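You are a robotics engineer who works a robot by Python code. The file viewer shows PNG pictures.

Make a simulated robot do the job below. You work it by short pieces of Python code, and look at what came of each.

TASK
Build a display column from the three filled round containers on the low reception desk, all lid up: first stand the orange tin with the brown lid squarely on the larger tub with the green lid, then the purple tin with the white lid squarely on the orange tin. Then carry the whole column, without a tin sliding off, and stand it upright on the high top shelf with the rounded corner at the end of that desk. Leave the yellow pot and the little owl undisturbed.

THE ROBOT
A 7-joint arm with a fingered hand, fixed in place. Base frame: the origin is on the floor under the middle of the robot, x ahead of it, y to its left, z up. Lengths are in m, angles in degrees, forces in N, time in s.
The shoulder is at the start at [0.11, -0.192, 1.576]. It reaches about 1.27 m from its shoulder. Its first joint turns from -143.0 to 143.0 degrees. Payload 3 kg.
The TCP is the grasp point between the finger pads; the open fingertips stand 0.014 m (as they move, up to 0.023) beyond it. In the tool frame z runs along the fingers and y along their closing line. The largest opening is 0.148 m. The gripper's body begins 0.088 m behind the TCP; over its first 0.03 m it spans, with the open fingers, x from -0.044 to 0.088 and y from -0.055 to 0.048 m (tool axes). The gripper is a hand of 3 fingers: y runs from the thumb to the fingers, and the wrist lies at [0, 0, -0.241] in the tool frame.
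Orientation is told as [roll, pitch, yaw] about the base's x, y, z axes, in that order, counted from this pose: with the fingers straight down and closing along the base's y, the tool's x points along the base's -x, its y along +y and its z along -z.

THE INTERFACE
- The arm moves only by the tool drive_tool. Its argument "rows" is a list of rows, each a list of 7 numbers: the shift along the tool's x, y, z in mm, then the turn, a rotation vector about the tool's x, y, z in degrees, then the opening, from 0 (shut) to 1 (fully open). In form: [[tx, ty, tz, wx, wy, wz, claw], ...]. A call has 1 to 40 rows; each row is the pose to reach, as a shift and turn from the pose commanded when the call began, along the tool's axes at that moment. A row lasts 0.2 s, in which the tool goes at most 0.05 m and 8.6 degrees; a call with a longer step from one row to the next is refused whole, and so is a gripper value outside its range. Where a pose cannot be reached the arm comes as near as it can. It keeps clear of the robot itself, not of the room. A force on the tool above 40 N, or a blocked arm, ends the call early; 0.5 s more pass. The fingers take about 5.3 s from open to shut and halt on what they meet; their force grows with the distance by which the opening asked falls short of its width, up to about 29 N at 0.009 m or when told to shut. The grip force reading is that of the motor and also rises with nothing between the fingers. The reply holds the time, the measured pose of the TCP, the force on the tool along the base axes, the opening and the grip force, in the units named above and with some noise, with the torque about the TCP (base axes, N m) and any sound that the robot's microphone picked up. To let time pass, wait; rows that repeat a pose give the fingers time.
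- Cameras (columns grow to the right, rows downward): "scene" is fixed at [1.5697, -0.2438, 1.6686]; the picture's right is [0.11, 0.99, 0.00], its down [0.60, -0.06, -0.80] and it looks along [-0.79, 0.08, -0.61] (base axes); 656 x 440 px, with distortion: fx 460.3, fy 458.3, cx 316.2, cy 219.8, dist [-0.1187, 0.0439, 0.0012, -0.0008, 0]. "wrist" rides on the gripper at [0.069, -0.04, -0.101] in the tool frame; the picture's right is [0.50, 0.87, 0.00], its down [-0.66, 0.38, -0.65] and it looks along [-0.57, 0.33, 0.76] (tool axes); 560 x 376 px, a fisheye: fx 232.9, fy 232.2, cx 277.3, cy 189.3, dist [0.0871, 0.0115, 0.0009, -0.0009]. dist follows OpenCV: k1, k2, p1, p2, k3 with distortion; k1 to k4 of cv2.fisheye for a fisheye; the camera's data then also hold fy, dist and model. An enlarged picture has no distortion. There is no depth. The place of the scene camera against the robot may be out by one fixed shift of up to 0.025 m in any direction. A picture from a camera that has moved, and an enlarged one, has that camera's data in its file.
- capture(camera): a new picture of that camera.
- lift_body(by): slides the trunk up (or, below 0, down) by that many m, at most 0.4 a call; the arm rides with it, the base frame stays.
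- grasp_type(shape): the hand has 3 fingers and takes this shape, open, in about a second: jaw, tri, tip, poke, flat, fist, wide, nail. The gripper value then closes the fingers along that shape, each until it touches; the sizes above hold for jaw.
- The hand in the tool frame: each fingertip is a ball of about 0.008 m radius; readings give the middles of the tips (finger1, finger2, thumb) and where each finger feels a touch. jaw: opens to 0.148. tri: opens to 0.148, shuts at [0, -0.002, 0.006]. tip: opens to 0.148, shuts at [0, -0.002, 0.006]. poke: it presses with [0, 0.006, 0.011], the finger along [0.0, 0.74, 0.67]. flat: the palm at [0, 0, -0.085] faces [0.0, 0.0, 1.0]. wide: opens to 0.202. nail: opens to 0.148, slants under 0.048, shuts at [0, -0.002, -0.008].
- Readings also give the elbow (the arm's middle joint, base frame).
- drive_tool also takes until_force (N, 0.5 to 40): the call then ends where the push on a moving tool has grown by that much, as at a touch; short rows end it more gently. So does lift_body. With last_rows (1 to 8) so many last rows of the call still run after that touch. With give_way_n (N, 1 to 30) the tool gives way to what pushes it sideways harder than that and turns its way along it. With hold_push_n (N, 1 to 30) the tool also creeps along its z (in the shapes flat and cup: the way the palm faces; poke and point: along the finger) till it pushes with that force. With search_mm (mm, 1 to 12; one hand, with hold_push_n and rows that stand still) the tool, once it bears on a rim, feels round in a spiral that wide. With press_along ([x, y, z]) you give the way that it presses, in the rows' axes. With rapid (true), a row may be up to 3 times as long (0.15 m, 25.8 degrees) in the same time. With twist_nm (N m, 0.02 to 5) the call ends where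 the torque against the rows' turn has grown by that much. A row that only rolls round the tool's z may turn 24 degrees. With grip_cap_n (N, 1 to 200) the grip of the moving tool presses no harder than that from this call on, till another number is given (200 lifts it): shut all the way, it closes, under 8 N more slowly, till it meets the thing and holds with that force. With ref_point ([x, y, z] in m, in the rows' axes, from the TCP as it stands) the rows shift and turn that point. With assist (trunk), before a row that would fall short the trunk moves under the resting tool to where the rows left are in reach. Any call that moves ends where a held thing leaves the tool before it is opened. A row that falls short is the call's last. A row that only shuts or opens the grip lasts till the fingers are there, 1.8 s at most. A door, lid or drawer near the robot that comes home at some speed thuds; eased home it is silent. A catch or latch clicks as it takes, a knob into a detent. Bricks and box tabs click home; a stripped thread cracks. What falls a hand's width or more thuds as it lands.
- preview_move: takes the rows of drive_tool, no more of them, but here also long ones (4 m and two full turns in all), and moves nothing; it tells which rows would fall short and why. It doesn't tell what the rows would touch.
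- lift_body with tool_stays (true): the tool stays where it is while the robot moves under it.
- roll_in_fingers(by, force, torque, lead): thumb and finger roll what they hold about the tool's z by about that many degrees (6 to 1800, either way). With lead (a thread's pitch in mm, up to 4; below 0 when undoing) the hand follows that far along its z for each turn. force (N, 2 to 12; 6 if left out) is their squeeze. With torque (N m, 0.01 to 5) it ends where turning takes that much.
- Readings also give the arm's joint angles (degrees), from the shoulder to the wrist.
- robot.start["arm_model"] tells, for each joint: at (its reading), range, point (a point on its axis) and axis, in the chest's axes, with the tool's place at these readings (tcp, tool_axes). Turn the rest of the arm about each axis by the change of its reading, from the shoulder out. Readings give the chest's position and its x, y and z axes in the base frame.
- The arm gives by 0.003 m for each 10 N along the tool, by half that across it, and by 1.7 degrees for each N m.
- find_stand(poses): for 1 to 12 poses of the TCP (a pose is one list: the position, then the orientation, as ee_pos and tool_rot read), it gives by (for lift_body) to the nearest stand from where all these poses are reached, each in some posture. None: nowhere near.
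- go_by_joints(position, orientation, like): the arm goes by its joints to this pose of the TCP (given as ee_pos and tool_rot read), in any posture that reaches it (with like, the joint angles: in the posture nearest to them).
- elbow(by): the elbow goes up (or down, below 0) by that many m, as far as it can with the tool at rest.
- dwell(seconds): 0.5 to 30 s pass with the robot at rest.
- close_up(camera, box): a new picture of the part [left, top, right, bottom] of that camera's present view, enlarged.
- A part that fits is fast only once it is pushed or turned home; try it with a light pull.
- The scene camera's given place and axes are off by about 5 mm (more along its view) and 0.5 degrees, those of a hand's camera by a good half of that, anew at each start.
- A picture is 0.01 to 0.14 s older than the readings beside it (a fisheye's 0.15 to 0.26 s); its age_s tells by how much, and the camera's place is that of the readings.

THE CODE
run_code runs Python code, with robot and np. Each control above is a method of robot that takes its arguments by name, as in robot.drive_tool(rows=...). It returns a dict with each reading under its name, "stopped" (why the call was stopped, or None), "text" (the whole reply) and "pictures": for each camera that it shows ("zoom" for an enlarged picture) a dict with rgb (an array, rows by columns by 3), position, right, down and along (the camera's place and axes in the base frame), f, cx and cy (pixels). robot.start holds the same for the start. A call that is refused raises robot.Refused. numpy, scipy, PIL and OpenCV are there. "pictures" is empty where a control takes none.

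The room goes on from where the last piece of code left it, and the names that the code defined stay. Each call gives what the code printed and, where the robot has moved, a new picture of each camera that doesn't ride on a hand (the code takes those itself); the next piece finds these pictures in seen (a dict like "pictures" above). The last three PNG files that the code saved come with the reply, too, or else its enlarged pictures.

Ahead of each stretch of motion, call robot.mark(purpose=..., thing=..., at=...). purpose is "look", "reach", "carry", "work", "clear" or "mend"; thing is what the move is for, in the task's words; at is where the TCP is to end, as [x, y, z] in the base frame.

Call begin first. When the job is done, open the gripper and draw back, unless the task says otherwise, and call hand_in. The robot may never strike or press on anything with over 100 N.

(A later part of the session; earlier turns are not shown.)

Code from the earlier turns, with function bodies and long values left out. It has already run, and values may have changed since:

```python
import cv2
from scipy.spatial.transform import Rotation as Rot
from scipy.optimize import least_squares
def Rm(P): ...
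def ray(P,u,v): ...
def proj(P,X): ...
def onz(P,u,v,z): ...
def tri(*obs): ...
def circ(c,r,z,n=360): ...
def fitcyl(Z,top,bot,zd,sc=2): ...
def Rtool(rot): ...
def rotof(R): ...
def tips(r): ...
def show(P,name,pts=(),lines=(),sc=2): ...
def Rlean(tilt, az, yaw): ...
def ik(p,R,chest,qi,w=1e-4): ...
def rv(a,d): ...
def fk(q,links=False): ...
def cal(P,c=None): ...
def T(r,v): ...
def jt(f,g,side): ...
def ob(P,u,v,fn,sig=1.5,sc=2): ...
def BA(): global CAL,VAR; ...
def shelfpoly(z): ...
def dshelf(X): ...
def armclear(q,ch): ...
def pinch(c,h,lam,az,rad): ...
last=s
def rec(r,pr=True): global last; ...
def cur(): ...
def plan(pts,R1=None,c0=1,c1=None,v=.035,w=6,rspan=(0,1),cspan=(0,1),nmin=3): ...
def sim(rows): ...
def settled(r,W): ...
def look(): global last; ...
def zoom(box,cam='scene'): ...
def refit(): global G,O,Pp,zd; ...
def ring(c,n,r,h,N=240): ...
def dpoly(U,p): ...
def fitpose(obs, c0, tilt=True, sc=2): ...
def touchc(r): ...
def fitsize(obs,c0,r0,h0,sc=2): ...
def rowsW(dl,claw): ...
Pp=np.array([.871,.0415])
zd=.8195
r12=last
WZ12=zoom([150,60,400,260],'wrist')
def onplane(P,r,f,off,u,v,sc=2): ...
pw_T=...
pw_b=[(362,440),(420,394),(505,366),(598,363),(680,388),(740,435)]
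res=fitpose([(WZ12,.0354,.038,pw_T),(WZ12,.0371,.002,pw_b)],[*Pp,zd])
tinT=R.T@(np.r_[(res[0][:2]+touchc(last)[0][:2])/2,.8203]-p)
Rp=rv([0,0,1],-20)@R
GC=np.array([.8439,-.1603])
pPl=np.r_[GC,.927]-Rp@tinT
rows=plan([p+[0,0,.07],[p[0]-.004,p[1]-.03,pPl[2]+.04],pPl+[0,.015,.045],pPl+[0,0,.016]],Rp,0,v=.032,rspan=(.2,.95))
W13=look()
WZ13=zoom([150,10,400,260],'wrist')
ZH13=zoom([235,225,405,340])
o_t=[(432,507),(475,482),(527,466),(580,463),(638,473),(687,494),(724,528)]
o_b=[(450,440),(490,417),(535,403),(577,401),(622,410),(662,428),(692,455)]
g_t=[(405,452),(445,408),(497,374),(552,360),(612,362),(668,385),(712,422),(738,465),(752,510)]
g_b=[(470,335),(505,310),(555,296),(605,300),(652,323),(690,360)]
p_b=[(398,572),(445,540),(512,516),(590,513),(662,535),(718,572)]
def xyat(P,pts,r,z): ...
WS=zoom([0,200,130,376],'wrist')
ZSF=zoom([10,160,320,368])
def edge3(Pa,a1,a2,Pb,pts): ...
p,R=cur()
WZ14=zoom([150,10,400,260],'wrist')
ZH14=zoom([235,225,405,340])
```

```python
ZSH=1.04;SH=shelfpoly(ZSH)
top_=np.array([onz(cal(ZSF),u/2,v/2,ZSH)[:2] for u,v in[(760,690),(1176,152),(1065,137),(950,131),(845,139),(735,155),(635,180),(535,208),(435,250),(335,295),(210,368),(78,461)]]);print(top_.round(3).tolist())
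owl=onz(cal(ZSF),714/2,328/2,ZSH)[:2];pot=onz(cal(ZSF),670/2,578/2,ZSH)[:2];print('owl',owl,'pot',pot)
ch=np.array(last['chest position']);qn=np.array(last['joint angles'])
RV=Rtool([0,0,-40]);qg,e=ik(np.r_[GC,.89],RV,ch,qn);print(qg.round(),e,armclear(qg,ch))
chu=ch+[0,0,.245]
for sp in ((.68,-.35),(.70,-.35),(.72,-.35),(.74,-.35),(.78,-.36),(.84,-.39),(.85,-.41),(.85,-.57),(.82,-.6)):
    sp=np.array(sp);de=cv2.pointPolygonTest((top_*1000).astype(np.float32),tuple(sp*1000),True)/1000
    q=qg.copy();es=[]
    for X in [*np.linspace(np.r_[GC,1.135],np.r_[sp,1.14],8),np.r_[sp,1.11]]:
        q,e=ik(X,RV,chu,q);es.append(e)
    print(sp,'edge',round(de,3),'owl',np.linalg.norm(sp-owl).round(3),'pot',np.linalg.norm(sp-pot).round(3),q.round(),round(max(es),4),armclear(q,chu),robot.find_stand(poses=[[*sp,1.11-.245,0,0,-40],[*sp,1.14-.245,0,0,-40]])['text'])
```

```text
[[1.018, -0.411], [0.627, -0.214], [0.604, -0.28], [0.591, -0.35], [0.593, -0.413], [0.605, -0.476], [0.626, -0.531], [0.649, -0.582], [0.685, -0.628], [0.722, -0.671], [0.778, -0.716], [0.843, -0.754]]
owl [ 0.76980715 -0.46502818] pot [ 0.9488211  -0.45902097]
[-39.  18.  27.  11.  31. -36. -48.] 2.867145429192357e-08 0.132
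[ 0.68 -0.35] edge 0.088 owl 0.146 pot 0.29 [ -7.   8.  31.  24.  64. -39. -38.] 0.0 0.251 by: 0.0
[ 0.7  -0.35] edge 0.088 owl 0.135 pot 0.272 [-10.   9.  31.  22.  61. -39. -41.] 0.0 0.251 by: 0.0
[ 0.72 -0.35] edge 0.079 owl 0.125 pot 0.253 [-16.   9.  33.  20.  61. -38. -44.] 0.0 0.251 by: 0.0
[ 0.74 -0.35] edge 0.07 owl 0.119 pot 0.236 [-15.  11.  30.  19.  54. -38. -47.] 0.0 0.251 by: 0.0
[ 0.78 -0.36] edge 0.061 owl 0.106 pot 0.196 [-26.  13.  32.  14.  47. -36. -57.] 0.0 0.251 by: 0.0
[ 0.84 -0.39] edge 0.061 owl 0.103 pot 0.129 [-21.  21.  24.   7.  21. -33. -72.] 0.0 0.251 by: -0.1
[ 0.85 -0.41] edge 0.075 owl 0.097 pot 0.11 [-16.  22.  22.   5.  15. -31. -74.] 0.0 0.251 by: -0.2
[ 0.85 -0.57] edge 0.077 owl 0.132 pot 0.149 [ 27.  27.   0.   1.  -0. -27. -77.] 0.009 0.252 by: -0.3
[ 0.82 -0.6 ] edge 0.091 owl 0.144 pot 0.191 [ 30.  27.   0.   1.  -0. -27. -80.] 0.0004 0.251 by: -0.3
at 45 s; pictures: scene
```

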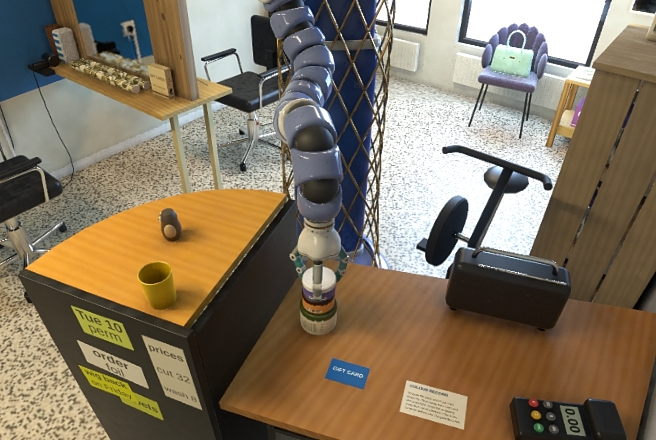

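```python
p,R=cur()
robot.mark(purpose='clear',thing='purple tin with the white lid',at=p.tolist())
c_now=T(last,[0,0,.006])
tg=np.r_[c_now[:2]+[-.0007,-.0008],.901]
rows=plan([tg],RV,.67,v=.014)
rec(robot.drive_tool(rows=[[0,0,0,0,0,0,.67]]))
sim(rows)
robot.mark(purpose='reach',thing='larger tub with the green lid',at=[tg[0],tg[1],.891])
rec(robot.drive_tool(rows=rows))
print(armclear(np.array(last['joint angles']),np.array(last['chest position'])))
W15=look();r15=last
show(W15,'w15.png')
WZ15=zoom([120,50,430,360],'wrist');show(cal(WZ15),'wz15.png')
ZH15=zoom([245,245,395,346]);show(cal(ZH15),'zh15.png',tips(last))
```

```text
time_s: 46.4
ee_pos: [0.8428, -0.158, 0.9552]
tool_rot: [1.8, -2.1, -40.0]
contact_force: [0.8, 0.4, -0.2]
mean force: [-0.11, -0.11, 0.35]
torque: [0.02, 0.0, 0.03]
finger_gap: 0.0981
grip_force: 0.0
shape: jaw
fingertips: [[0.0506, 0.0284, 0.0064], [-0.0489, 0.029, 0.0063], [-0.0003, -0.0573, 0.0057]]
joint angles: [-39.9, 16.7, 30.8, 14.1, 39.3, -38.5, -43.6]
elbow: [0.5701, -0.1859, 1.2012]
joints allow a turn about the tool's z of: [220.0, -130.0]
trunk travel left (down, up): [-0.643, 0.247]
chest position: [0.002, -0.0022, 1.4397]
chest axes: [[1.0, 0.0, -0.002], [0.0, 1.0, 0.0011], [0.002, -0.0011, 1.0]]
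rows 5 arm axis to shelf 0.136 err 0.0 q [-35.  17.  25.  13.  31. -38. -45.]
every row is in reach
fingertips at the last pose, as now bent (base frame): [[0.823, -0.107, 0.896], [0.899, -0.17, 0.897], [0.805, -0.205, 0.897]]
time_s: 48.0
ee_pos: [0.8424, -0.1602, 0.9033]
tool_rot: [-0.1, -0.3, -40.1]
contact_force: [0.2, 0.0, -0.1]
torque: [0.03, 0.0, -0.03]
finger_gap: 0.0981
grip_force: 0.2
shape: jaw
fingertips: [[0.0506, 0.0284, 0.0064], [-0.0489, 0.029, 0.0063], [-0.0003, -0.0573, 0.0057]]
joint angles: [-43.7, 17.7, 30.1, 10.5, 33.0, -36.0, -49.1]
elbow: [0.5763, -0.1629, 1.1879]
joints allow a turn about the tool's z of: [230.0, -120.0]
trunk travel left (down, up): [-0.643, 0.247]
chest position: [0.002, -0.0022, 1.44]
chest axes: [[1.0, -0.0001, -0.002], [0.0001, 1.0, 0.001], [0.002, -0.001, 1.0]]
0.135
settled [ 0.8436 -0.1606  0.9034] [ -0.07  -0.39 -39.9 ]
at 48 s; pictures: scene, w15.png, wz15.png, zh15.png
```

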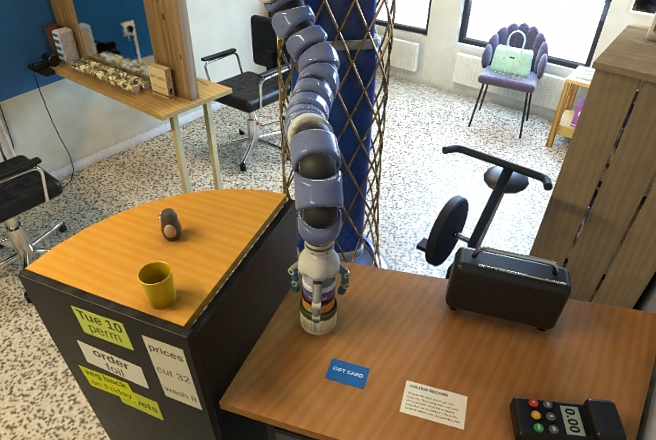

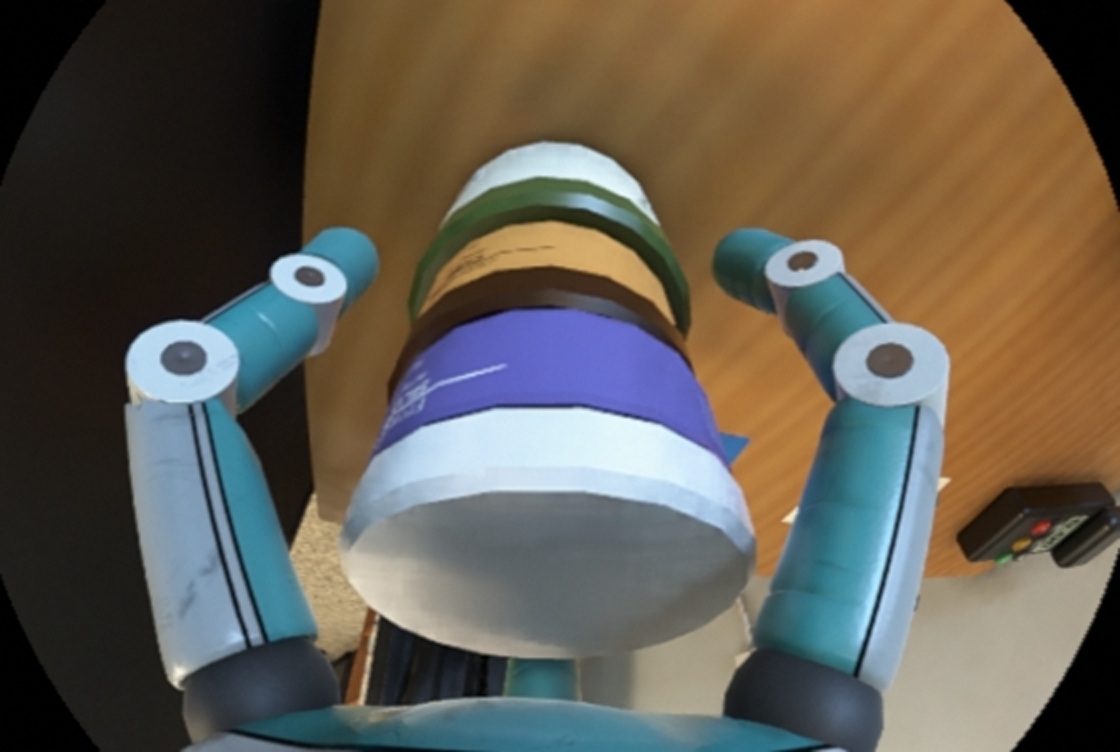

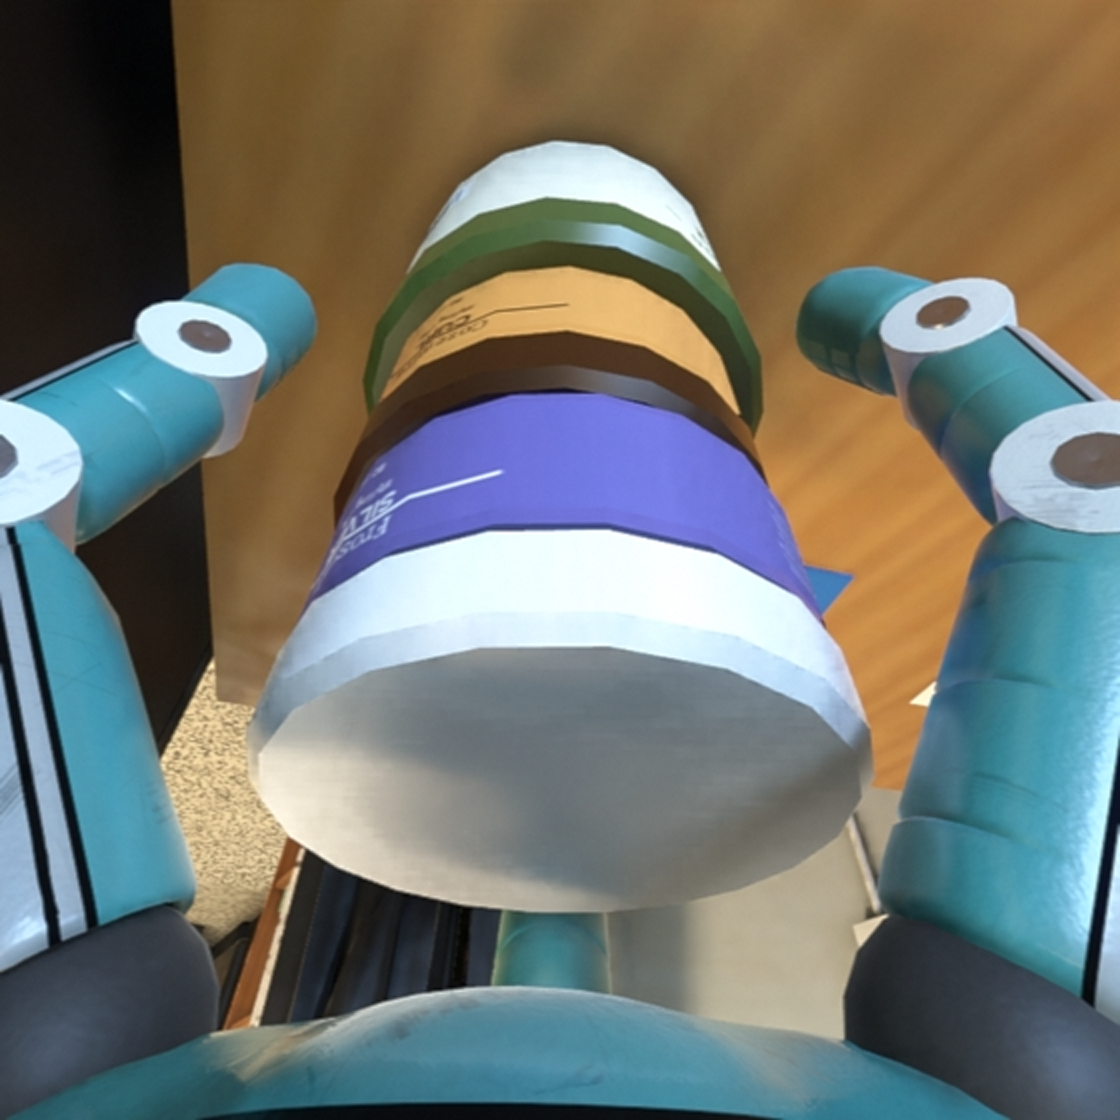

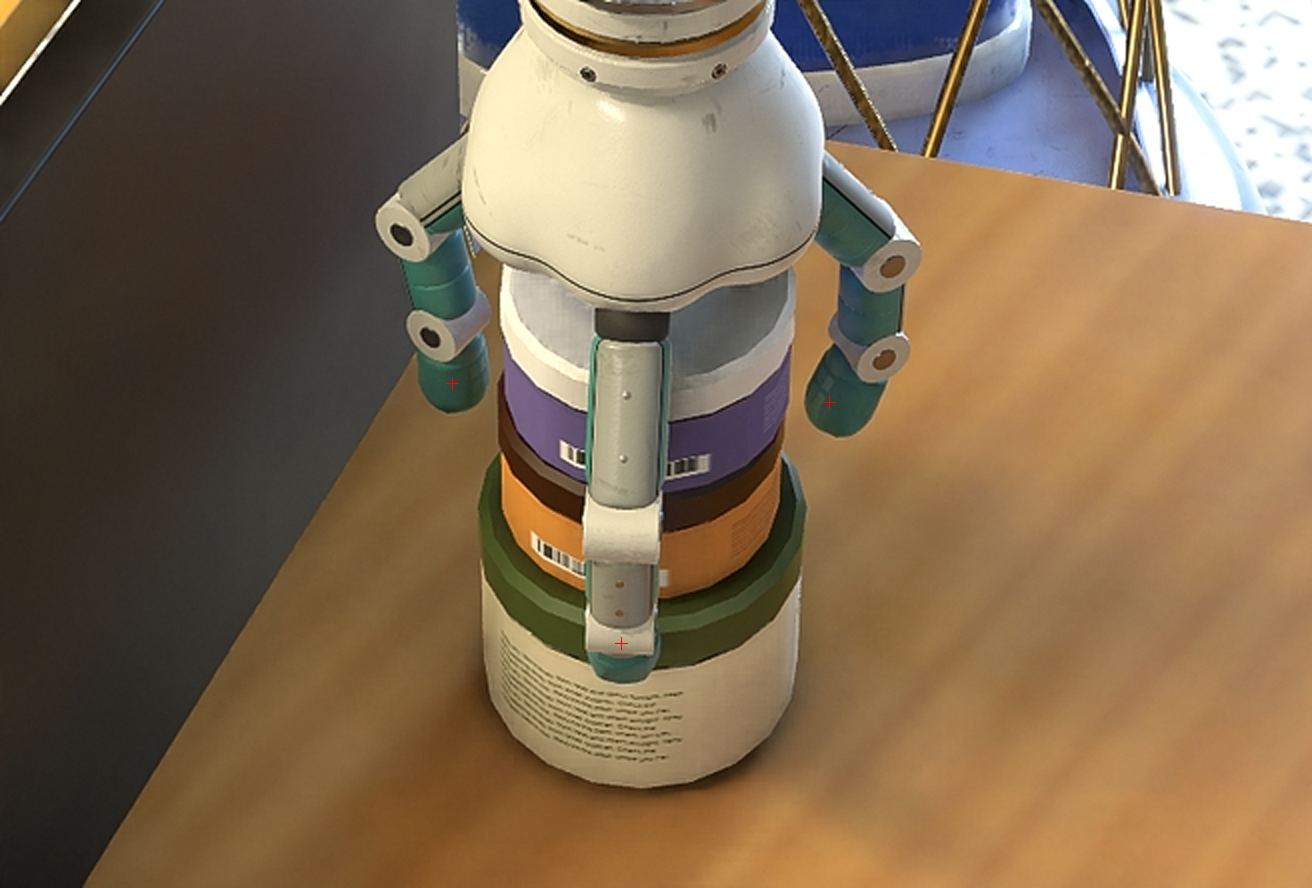

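```python
def intool(r,X):return ((np.array(X)-np.array(r['ee_pos']))@Rtool(r['tool_rot'])).round(4)
pT=[(258,760),(293,710),(365,674),(478,648),(608,646),(722,667),(808,703),(857,755),(864,800),(838,848),(782,882),(705,905),(615,912),(520,910),(430,900),(350,875),(295,843),(262,800)]
a=fitpose([(WZ15,.0354,0,pT)],[*GC,.966],False);print('purple top',a,intool(last,a[0]))
gt=[(375,330),(425,270),(480,236),(548,220),(615,223),(675,248),(725,292),(762,358)]
gT=[(385,345),(437,285),(487,256),(548,241),(612,244),(668,268),(714,308),(750,370)]
print('tub',xyat(WZ15,gt,.0428,.8838),xyat(WZ15,gT,.0403,.8873),intool(last,[*xyat(WZ15,gT,.0403,.8873),.8873]))
a=fitpose([(WZ15,.0403,0,gT),(WZ15,.0428,-.0035,gt+[(362,385),(763,400)])],[*GC,.887],False);print('tub top',a,intool(last,a[0]))
a=fitpose([(WZ12,.0354,0,pw_T)],[*Pp,.859],False);print('purple when held',intool(r12,a[0]))
```

```text
purple top (array([ 0.8441, -0.1583,  0.9675]), array([0., 0.]), np.float64(2.5)) [ 0.0007  0.002  -0.0642]
tub [ 0.8437 -0.1592] [ 0.8438 -0.1593] [0.0008 0.0012 0.0161]
tub top (array([ 0.8436, -0.1593,  0.8877]), array([0., 0.]), np.float64(2.0)) [0.001  0.001  0.0156]
purple when held [-0.0004  0.0011 -0.0132]
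at 48 s; pictures: none, as the robot has not moved
```

```python
p,R=cur()
robot.mark(purpose='reach',thing='larger tub with the green lid',at=(p+[0,.0008,-.014]).tolist())
rec(robot.drive_tool(rows=rowsW([[0,.0008*min(1,z/6),-z/1000] for z in (2.5,5,7,8.5,9.5,10.5,11.5,12.5,13.5,14.5,15.5,16.5,17.5)],.67),until_force=4))
W16=look();r16=last
WZ16=zoom([120,50,430,360],'wrist');show(cal(WZ16),'wz16.png')
ZH16=zoom([245,245,395,346]);show(cal(ZH16),'zh16.png',tips(last))
```

```text
time_s: 50.8
ee_pos: [0.8429, -0.1603, 0.8913]
tool_rot: [0.0, -0.2, -40.1]
contact_force: [-0.1, -0.1, 1.1]
torque: [0.04, -0.03, -0.03]
finger_gap: 0.0993
grip_force: 0.1
shape: jaw
fingertips: [[0.0506, 0.0284, 0.0064], [-0.0495, 0.0292, 0.0061], [-0.0003, -0.0573, 0.0057]]
touch: [[0.0311, 0.0187, -0.0769], [-0.0316, 0.0173, -0.0766], -]
joint angles: [-43.1, 17.6, 29.5, 10.3, 32.5, -35.5, -49.2]
elbow: [0.5742, -0.1574, 1.1805]
joints allow a turn about the tool's z of: [230.0, -120.0]
trunk travel left (down, up): [-0.643, 0.247]
chest position: [0.0018, -0.0021, 1.44]
chest axes: [[1.0, 0.0, -0.0019], [0.0, 1.0, 0.001], [0.0019, -0.001, 1.0]]
stopped in row 11: the force on the tool changed by as much as was asked; the commanded pose now lies on the row's line, as far along as the tool got
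settled [ 0.8445 -0.1591  0.8906] [ 3.000e-02 -1.700e-01 -3.993e+01]
at 51 s; pictures: scene, wz16.png, zh16.png
```

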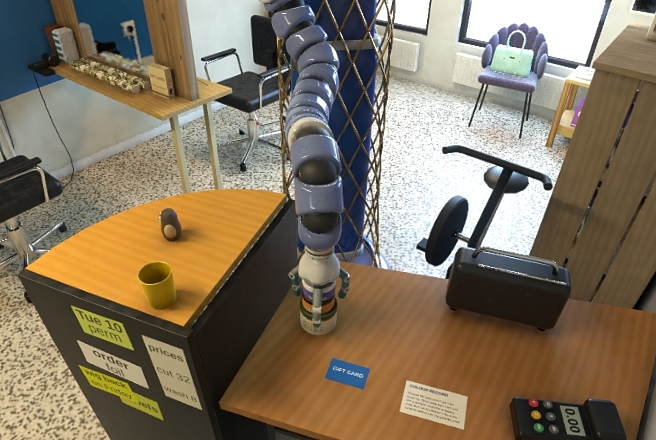

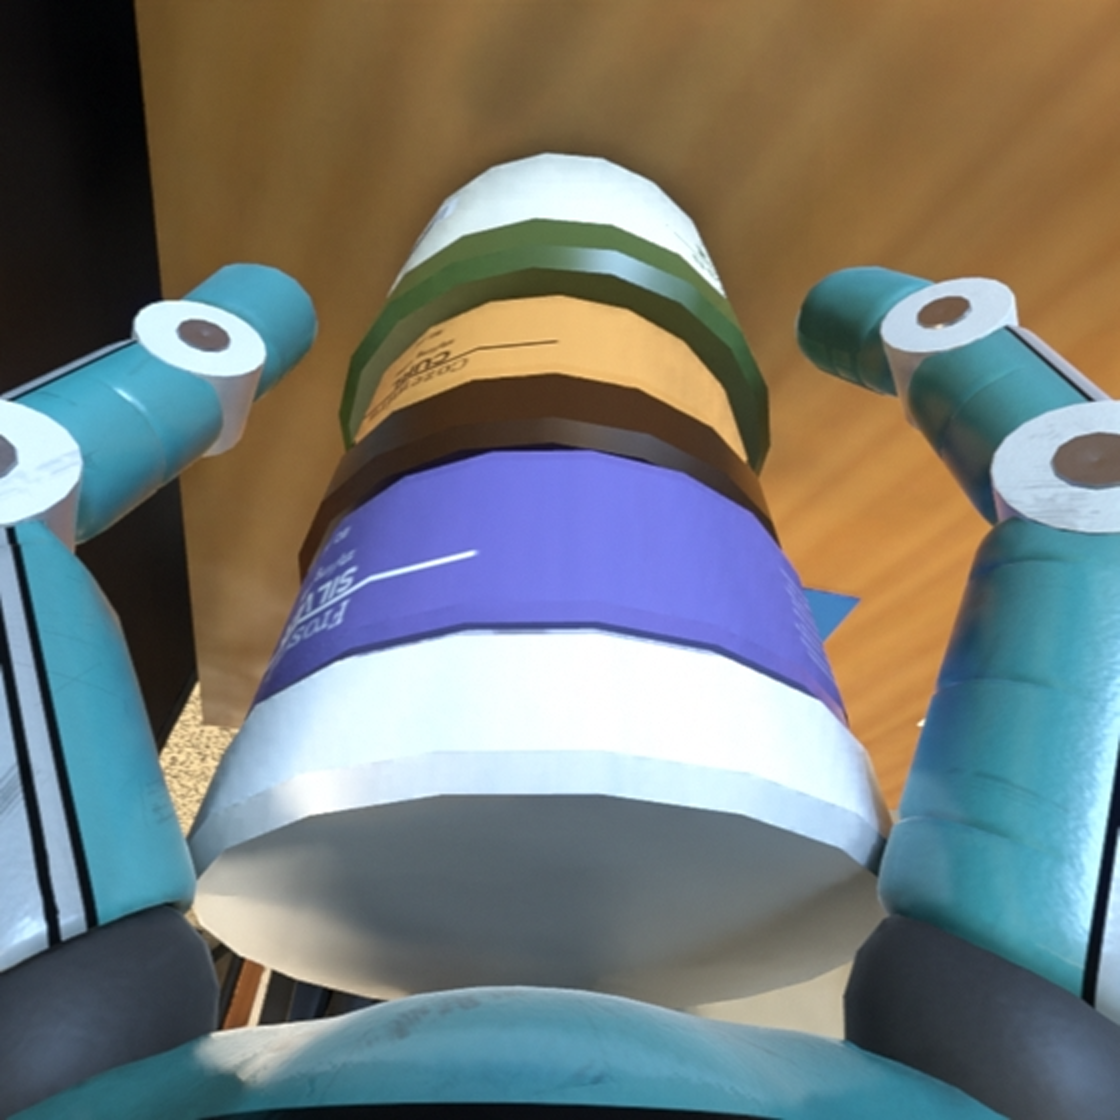

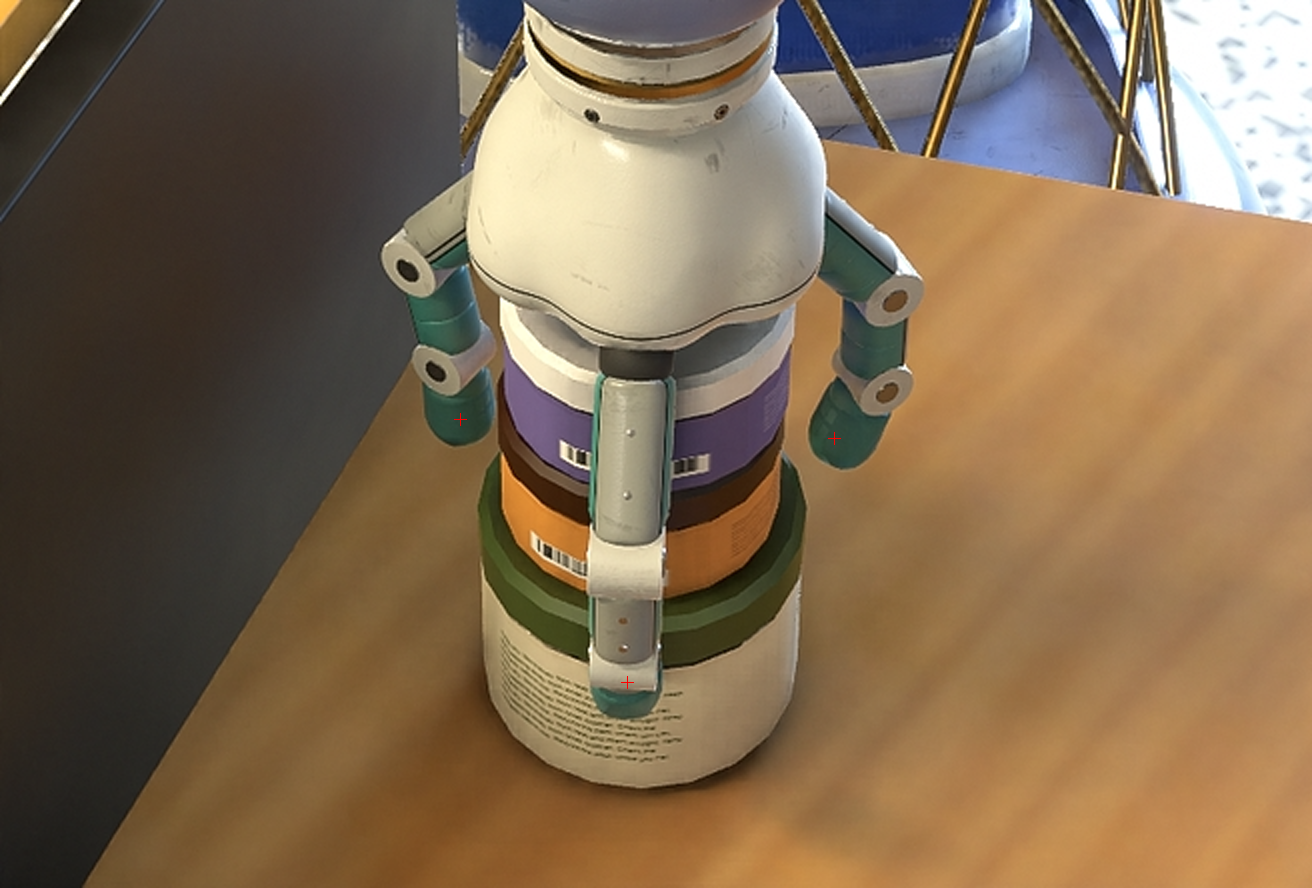

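```python
rec(robot.drive_tool(rows=[[0,0,0,0,0,0,.5]],grip_cap_n=16))
W17=look();r17=last
WZ17=zoom([120,50,430,360],'wrist');show(cal(WZ17),'wz17.png')
ZH17=zoom([245,245,395,346]);show(cal(ZH17),'zh17.png',tips(last))
```

```text
time_s: 52.0
ee_pos: [0.843, -0.1603, 0.8911]
tool_rot: [-0.1, -0.2, -40.1]
contact_force: [0.7, 0.1, 0.7]
mean force: [0.3, -0.41, 1.21]
torque: [0.01, -0.01, -0.03]
finger_gap: 0.0793
grip_force: 8.3
shape: jaw
fingertips: [[0.0412, 0.0239, 0.0063], [-0.0418, 0.0244, 0.0061], [0.0008, -0.0486, 0.0059]]
touch: [[0.0345, 0.0206, 0.0063], [-0.0347, 0.0208, 0.0059], [0.0011, -0.0424, 0.0062]]
joint angles: [-43.1, 17.6, 29.5, 10.3, 32.5, -35.5, -49.2]
elbow: [0.5742, -0.1574, 1.1805]
joints allow a turn about the tool's z of: [230.0, -120.0]
trunk travel left (down, up): [-0.643, 0.247]
chest position: [0.0019, -0.0021, 1.44]
chest axes: [[1.0, 0.0, -0.002], [0.0, 1.0, 0.001], [0.002, -0.001, 1.0]]
settled [ 0.8446 -0.1591  0.8903] [ 1.000e-02 -1.700e-01 -3.993e+01]
at 52 s; pictures: scene, wz17.png, zh17.png
```

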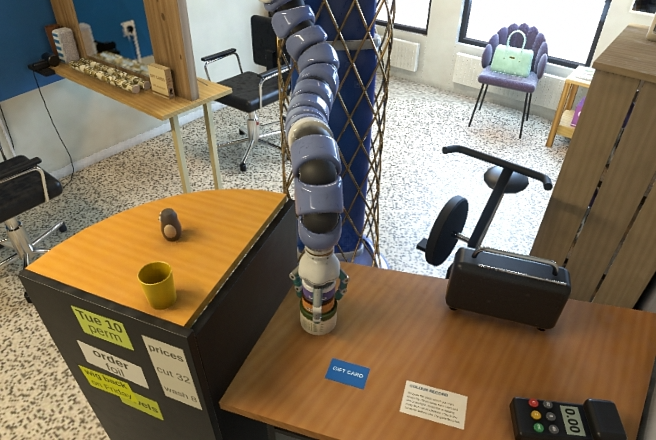

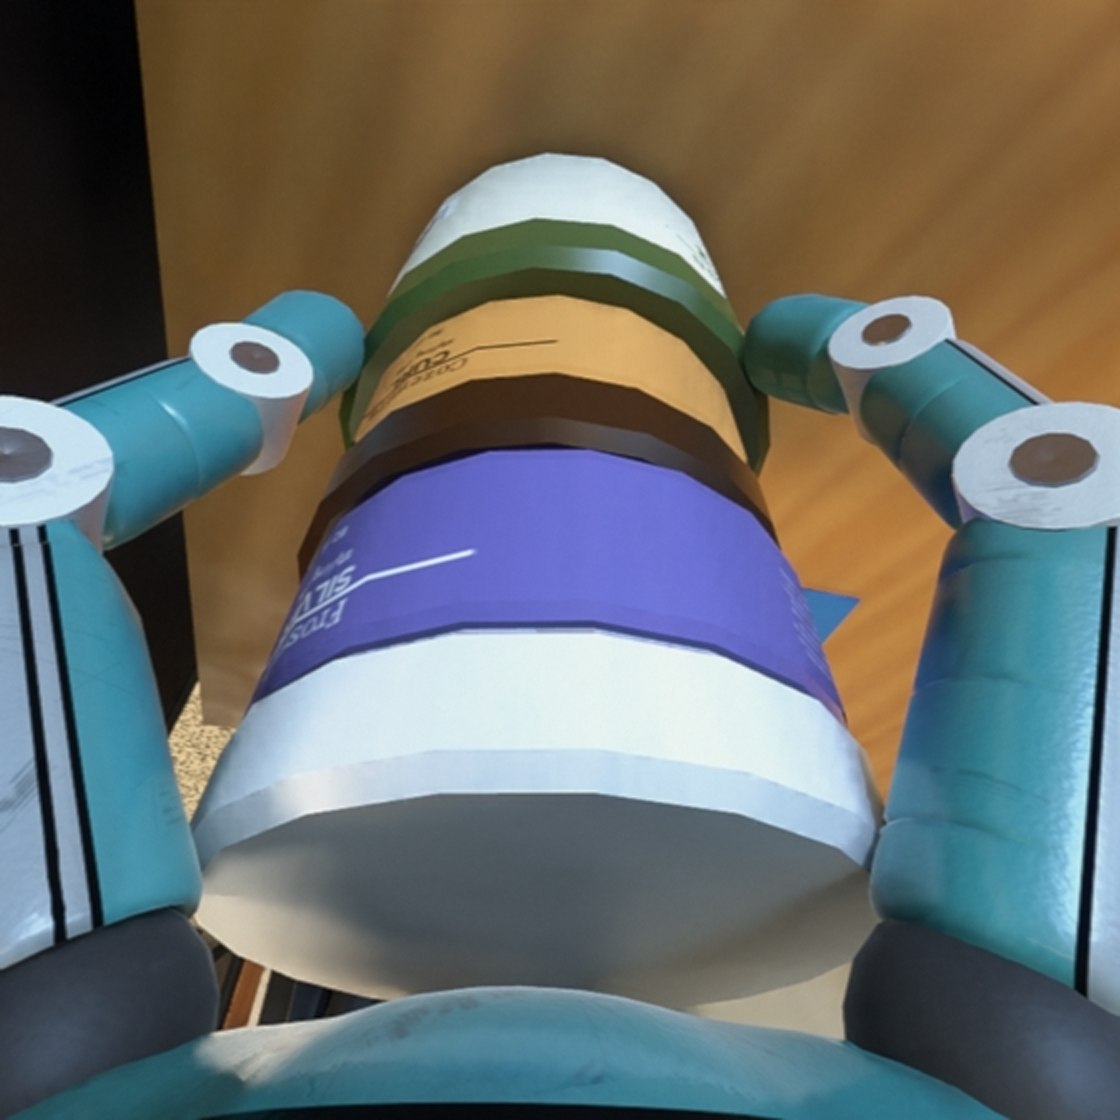

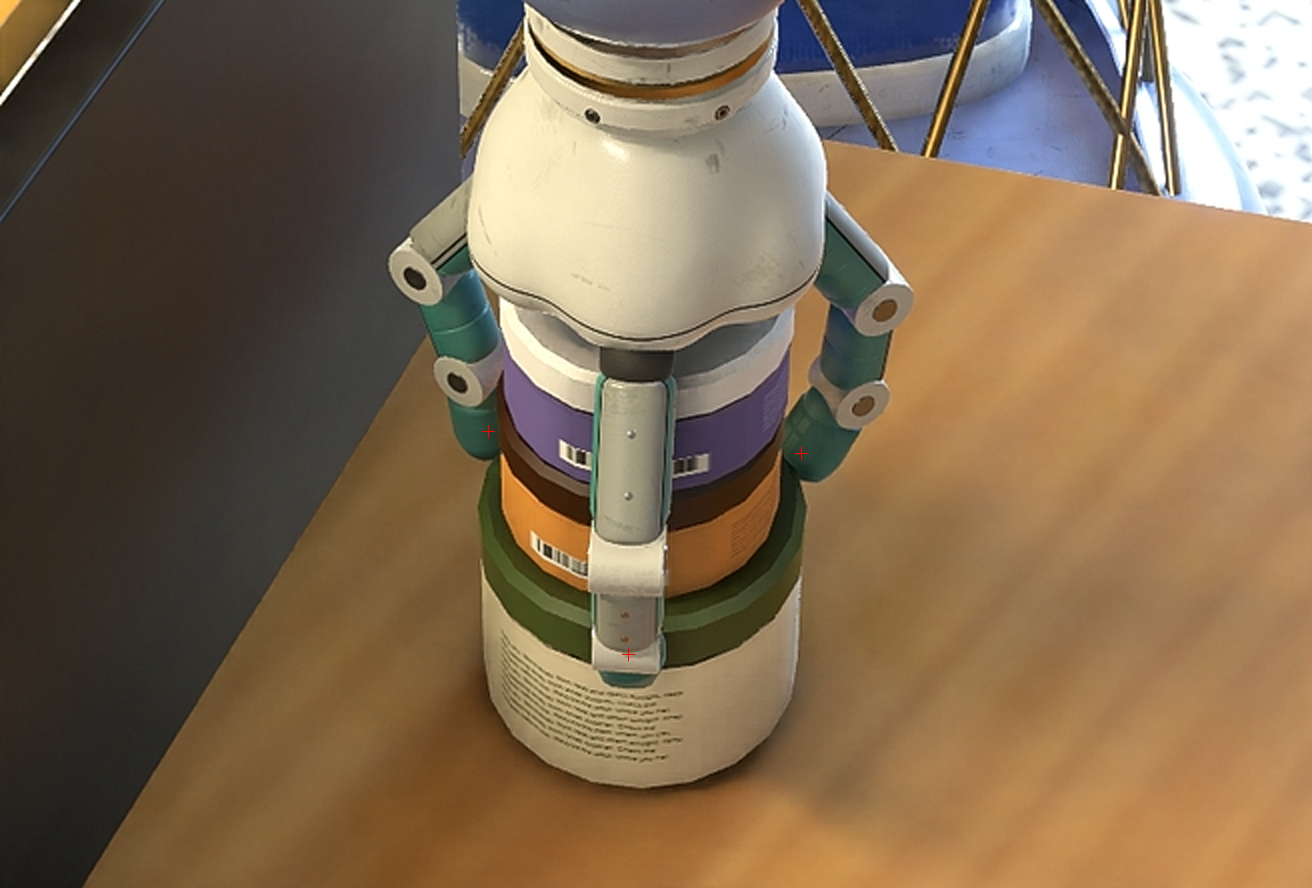

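```python
SP=np.array([.70,-.35])
robot.mark(purpose='carry',thing='the whole column',at=[*SP,1.111])
rows=rowsW([[0,0,z/1000] for z in (0,1,3,6,9,12,14)],0)
rec(robot.drive_tool(rows=rows,grip_cap_n=26))
W18=look();r18=last
WZ18=zoom([120,50,430,360],'wrist');show(cal(WZ18),'wz18.png')
ZH18=zoom([245,245,395,346]);show(cal(ZH18),'zh18.png',tips(last))
def slip(A,B):
    out=[]
    for (x0,y0,x1,y1) in((225,100,335,160),(160,250,260,325)):
        a=cv2.resize(A['rgb'][y0:y1,x0:x1],None,fx=4,fy=4,interpolation=cv2.INTER_CUBIC);b=cv2.resize(B['rgb'][y0-25:y1+25,x0-25:x1+25],None,fx=4,fy=4,interpolation=cv2.INTER_CUBIC)
        _,m,_,loc=cv2.minMaxLoc(cv2.matchTemplate(b,a,cv2.TM_CCOEFF_NORMED));out.append((loc[0]/4-25,loc[1]/4-25,round(m,2)))
    return out
print(slip(WZ17,WZ18))
```

```text
time_s: 54.1
ee_pos: [0.842, -0.1598, 0.9042]
tool_rot: [-0.1, -0.1, -40.1]
contact_force: [0.3, -0.2, -4.5]
torque: [-0.02, 0.01, 0.0]
finger_gap: 0.0771
grip_force: 25.1
shape: jaw
fingertips: [[0.0405, 0.0229, 0.0066], [-0.0406, 0.0228, 0.0062], [0.0004, -0.0468, 0.0061]]
touch: [[0.0362, 0.0194, 0.0062], [-0.037, 0.0197, 0.006], [0.0016, -0.042, 0.0067]]
joint angles: [-43.3, 17.6, 30.0, 10.7, 33.3, -36.2, -48.8]
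elbow: [0.5758, -0.1637, 1.1883]
joints allow a turn about the tool's z of: [230.0, -120.0]
trunk travel left (down, up): [-0.643, 0.247]
chest position: [0.0025, -0.0022, 1.44]
chest axes: [[1.0, 0.0, -0.0024], [0.0, 1.0, 0.0011], [0.0024, -0.0011, 1.0]]
settled [ 0.8432 -0.1603  0.9042] [ -0.07  -0.17 -39.87]
[(0.0, -0.75, 1.0), (-0.5, -0.75, 0.99)]
at 54 s; pictures: scene, wz18.png, zh18.png
```

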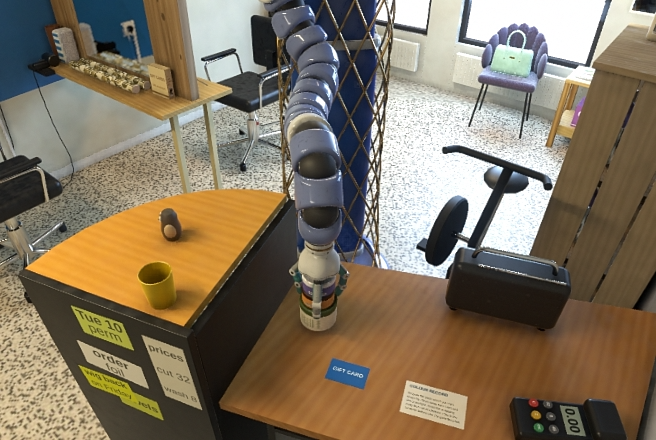

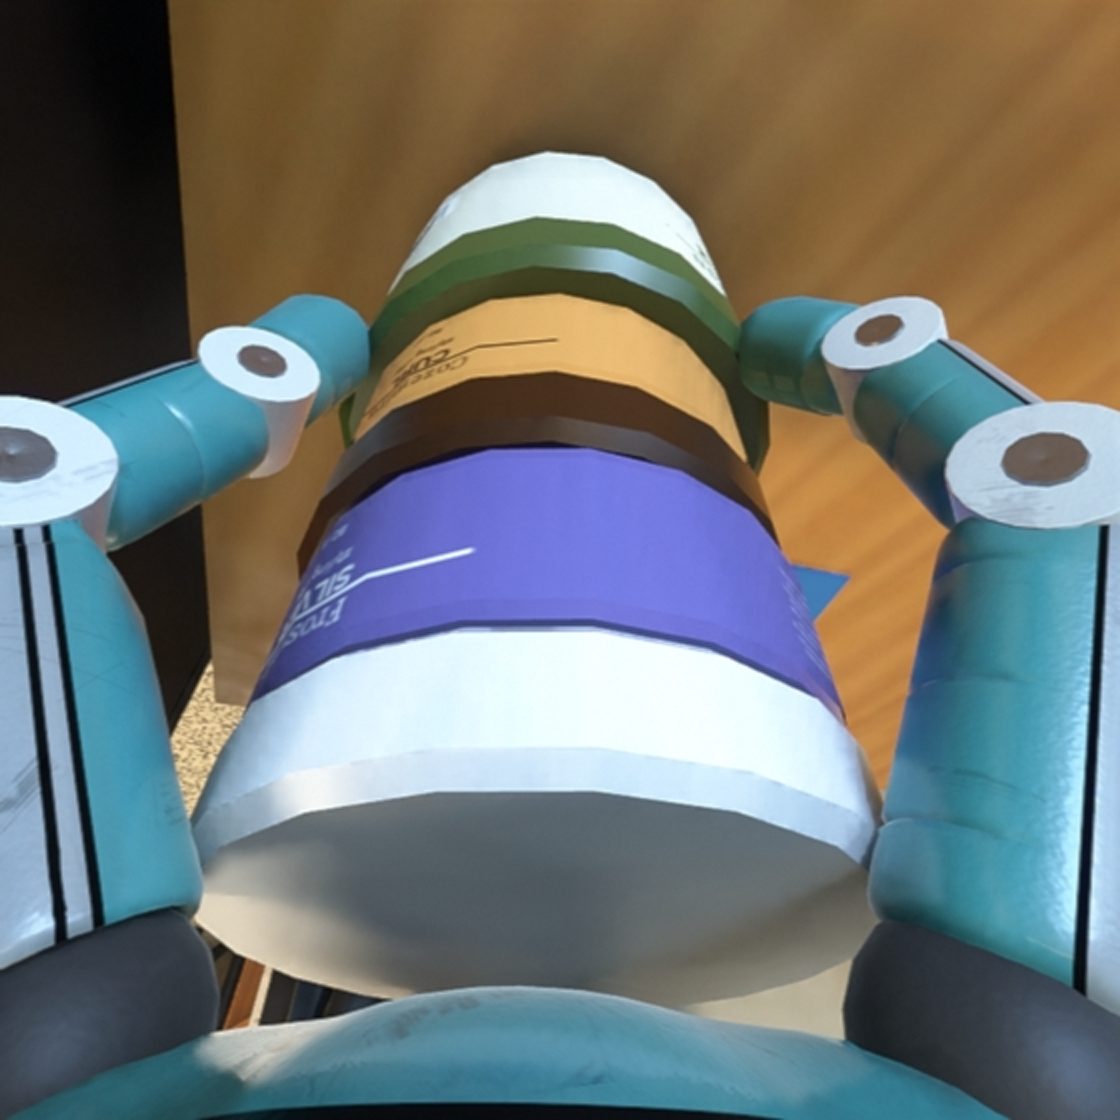

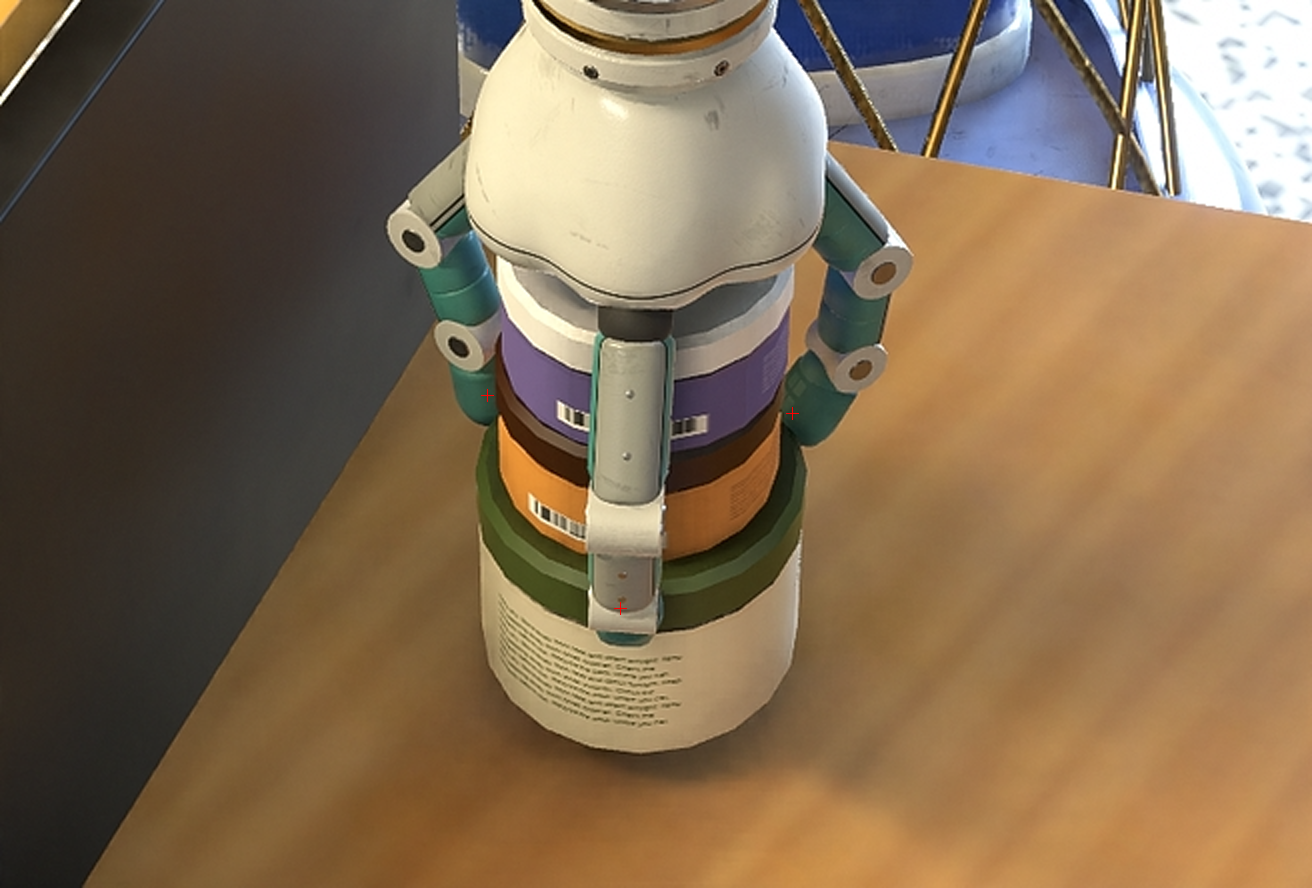

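```python
import time
time.sleep(1.5)
WZ19=zoom([120,50,430,360],'wrist');sl=slip(WZ17,WZ19);print(sl)
if abs(sl[1][1])<=1.5:
    robot.mark(purpose='carry',thing='the whole column',at=[*SP,1.111])
    rec(robot.lift_body(by=.24))
    W20=look();r20=last
    WZ20=zoom([120,50,430,360],'wrist');print(slip(WZ17,WZ20))
    p,R=cur()
    rows=plan([(p+np.r_[SP,p[2]])/2+[0,0,.004],np.r_[SP,p[2]-.008]],None,0,v=.018)
    sim(rows)
    show(cal(W20),'w20.png',[np.r_[owl,ZSH],np.r_[pot,ZSH]],[circ(SP,.043,ZSH),np.linspace(np.r_[top_[0],ZSH],np.r_[top_[1],ZSH],50)[list(range(50))+list(range(49,-1,-1))]])
```

```text
[(0.0, -0.75, 1.0), (-0.5, -0.75, 0.99)]
time_s: 57.5
ee_pos: [0.8426, -0.1606, 1.1437]
tool_rot: [-0.1, -0.1, -40.1]
contact_force: [-0.7, -0.9, -4.6]
torque: [0.0, 0.0, 0.01]
finger_gap: 0.0766
grip_force: 26.0
shape: jaw
fingertips: [[0.0405, 0.0229, 0.0066], [-0.0411, 0.0232, 0.0066], [0.0004, -0.0468, 0.0061]]
touch: [[0.036, 0.0196, 0.006], [-0.0361, 0.0198, 0.0058], [0.0014, -0.0421, 0.0059]]
joint angles: [-43.4, 17.6, 30.1, 10.7, 33.3, -36.1, -48.9]
elbow: [0.5755, -0.1617, 1.4314]
trunk travel left (down, up): [-0.883, 0.007]
chest position: [0.0046, -0.0013, 1.6812]
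chest axes: [[1.0, 0.0, -0.0023], [0.0, 1.0, 0.001], [0.0023, -0.001, 1.0]]
settled [ 0.8434 -0.1594  1.1423] [  0.    -0.11 -39.88]
[(0.0, -0.75, 0.99), (-0.5, -1.0, 0.99)]
rows 18 arm axis to shelf 0.275 err 0.0 q [-14.   8.  36.  22.  70. -38. -39.]
every row is in reach
fingertips at the last pose, as now bent (base frame): [[0.682, -0.307, 1.131], [0.743, -0.36, 1.132], [0.668, -0.386, 1.131]]
at 58 s; pictures: scene, w20.png
```

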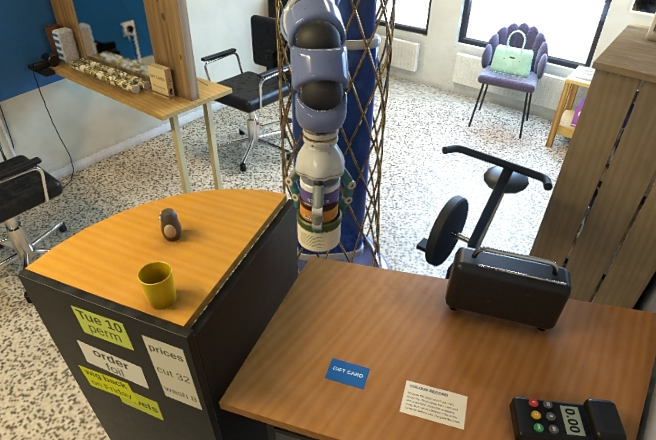

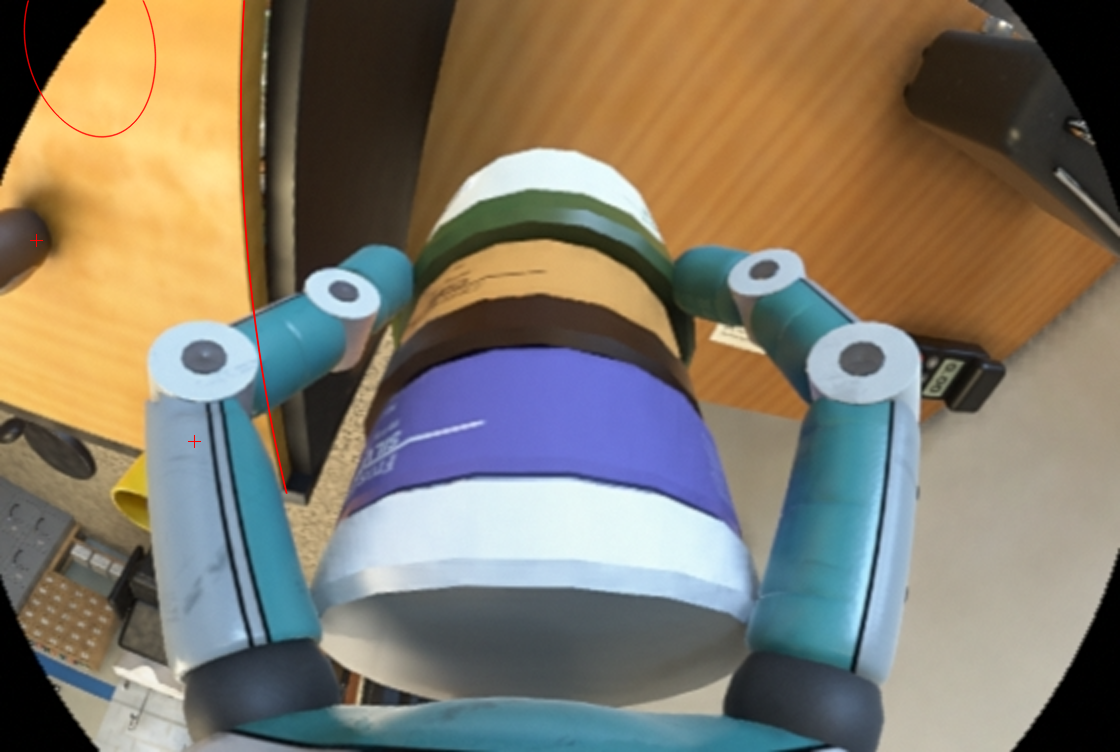

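```python
p,R=cur()
ext=rowsW([np.r_[SP,z]-p for z in (1.12,1.11,1.13,1.15,1.17,1.19,1.21,1.23,1.26)],0)
pv=robot.preview_move(rows=rows+ext);print(pv['text'])
if 'every row is in reach' in pv['text']:
    robot.mark(purpose='carry',thing='the whole column',at=[*SP,1.111])
    rec(robot.drive_tool(rows=rows))
    W21=look();r21=last
    WZ21=zoom([120,50,430,360],'wrist');print(slip(WZ17,WZ21))
    show(cal(W21),'w21.png',[np.r_[owl,ZSH],np.r_[pot,ZSH]])
    show(zoom([130,110,330,250]),'zh21.png')
```

```text
would fall short: row 23, 24, 25, 26, 27 (row 23: joint 3, 6 at its end (1 is at the shoulder); short by 0.011 m and 0.0 degrees; no clear posture reaches the last pose from here; it does with the tool turned by [11.0, -10.0, 0.0] degrees about the base axes; with assist the robot looks for a place from which the rows are in reach)
fingertips at the last pose, as now bent (base frame): [[0.682, -0.306, 1.257], [0.743, -0.359, 1.257], [0.667, -0.386, 1.257]]
at 58 s; pictures: scene
```

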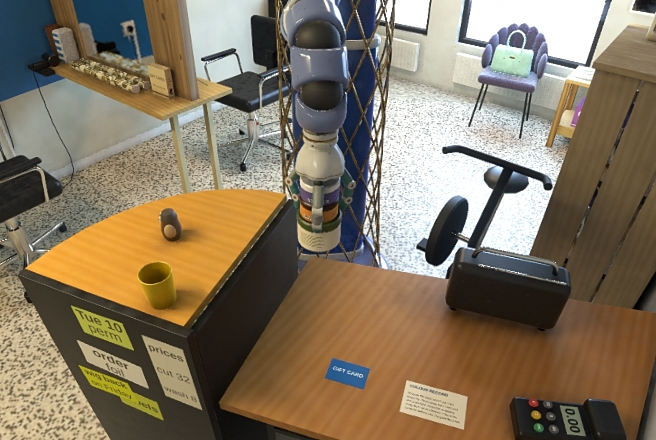

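```python
SP=np.array([.71,-.352])
def rowsP(poses):
    p,R=cur();return [[*((np.array(x)-p)@R*1000).round(3),*np.degrees(Rot.from_matrix(R.T@Q).as_rotvec()).round(3),c] for x,Q,c in poses]
p,R=cur()
rows=plan([(p+np.r_[SP,p[2]])/2+[0,0,.004],np.r_[SP,p[2]-.012]],None,0,v=.018)
ext=rowsP([(np.r_[SP,z],Rlean(t,20,-40),0) for z,t in ((1.12,0),(1.11,0),(1.125,0),(1.145,2),(1.165,5),(1.19,9),(1.215,13),(1.24,17),(1.27,21))])
pv=robot.preview_move(rows=rows+ext);print(pv['text'])
if 'every row is in reach' in pv['text']:
    robot.mark(purpose='carry',thing='the whole column',at=[*SP,1.111])
    rec(robot.drive_tool(rows=rows))
    W21=look();r21=last
    WZ21=zoom([120,50,430,360],'wrist');print(slip(WZ17,WZ21))
    show(cal(W21),'w21.png',[np.r_[owl,ZSH],np.r_[pot,ZSH]])
    show(zoom([130,110,330,250]),'zh21.png')
```

```text
every row is in reach
fingertips at the last pose, as now bent (base frame): [[0.694, -0.308, 1.267], [0.753, -0.362, 1.282], [0.682, -0.386, 1.253]]
time_s: 61.5
ee_pos: [0.7071, -0.3525, 1.1323]
tool_rot: [0.0, -0.2, -40.1]
contact_force: [-0.2, -0.1, -3.7]
torque: [0.02, 0.01, 0.0]
finger_gap: 0.0766
grip_force: 25.3
shape: jaw
fingertips: [[0.0394, 0.0216, 0.0064], [-0.0411, 0.0232, 0.0066], [0.0004, -0.0468, 0.0061]]
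touch: [[0.0361, 0.02, 0.0053], [-0.0359, 0.0196, 0.006], [0.001, -0.0428, 0.0061]]
joint angles: [-11.9, 9.3, 33.4, 22.1, 65.7, -39.0, -40.0]
elbow: [0.4462, -0.3957, 1.3833]
joints allow a turn about the tool's z of: [210.0, -130.0]
trunk travel left (down, up): [-0.883, 0.007]
chest position: [0.0036, -0.0023, 1.6798]
chest axes: [[1.0, 0.0, -0.0018], [0.0, 1.0, 0.002], [0.0018, -0.002, 1.0]]
settled [ 0.709  -0.3518  1.133 ] [  0.04  -0.3  -39.97]
[(-0.5, -1.25, 0.97), (-1.25, -1.0, 0.98)]
at 62 s; pictures: scene, w21.png, zh21.png
```

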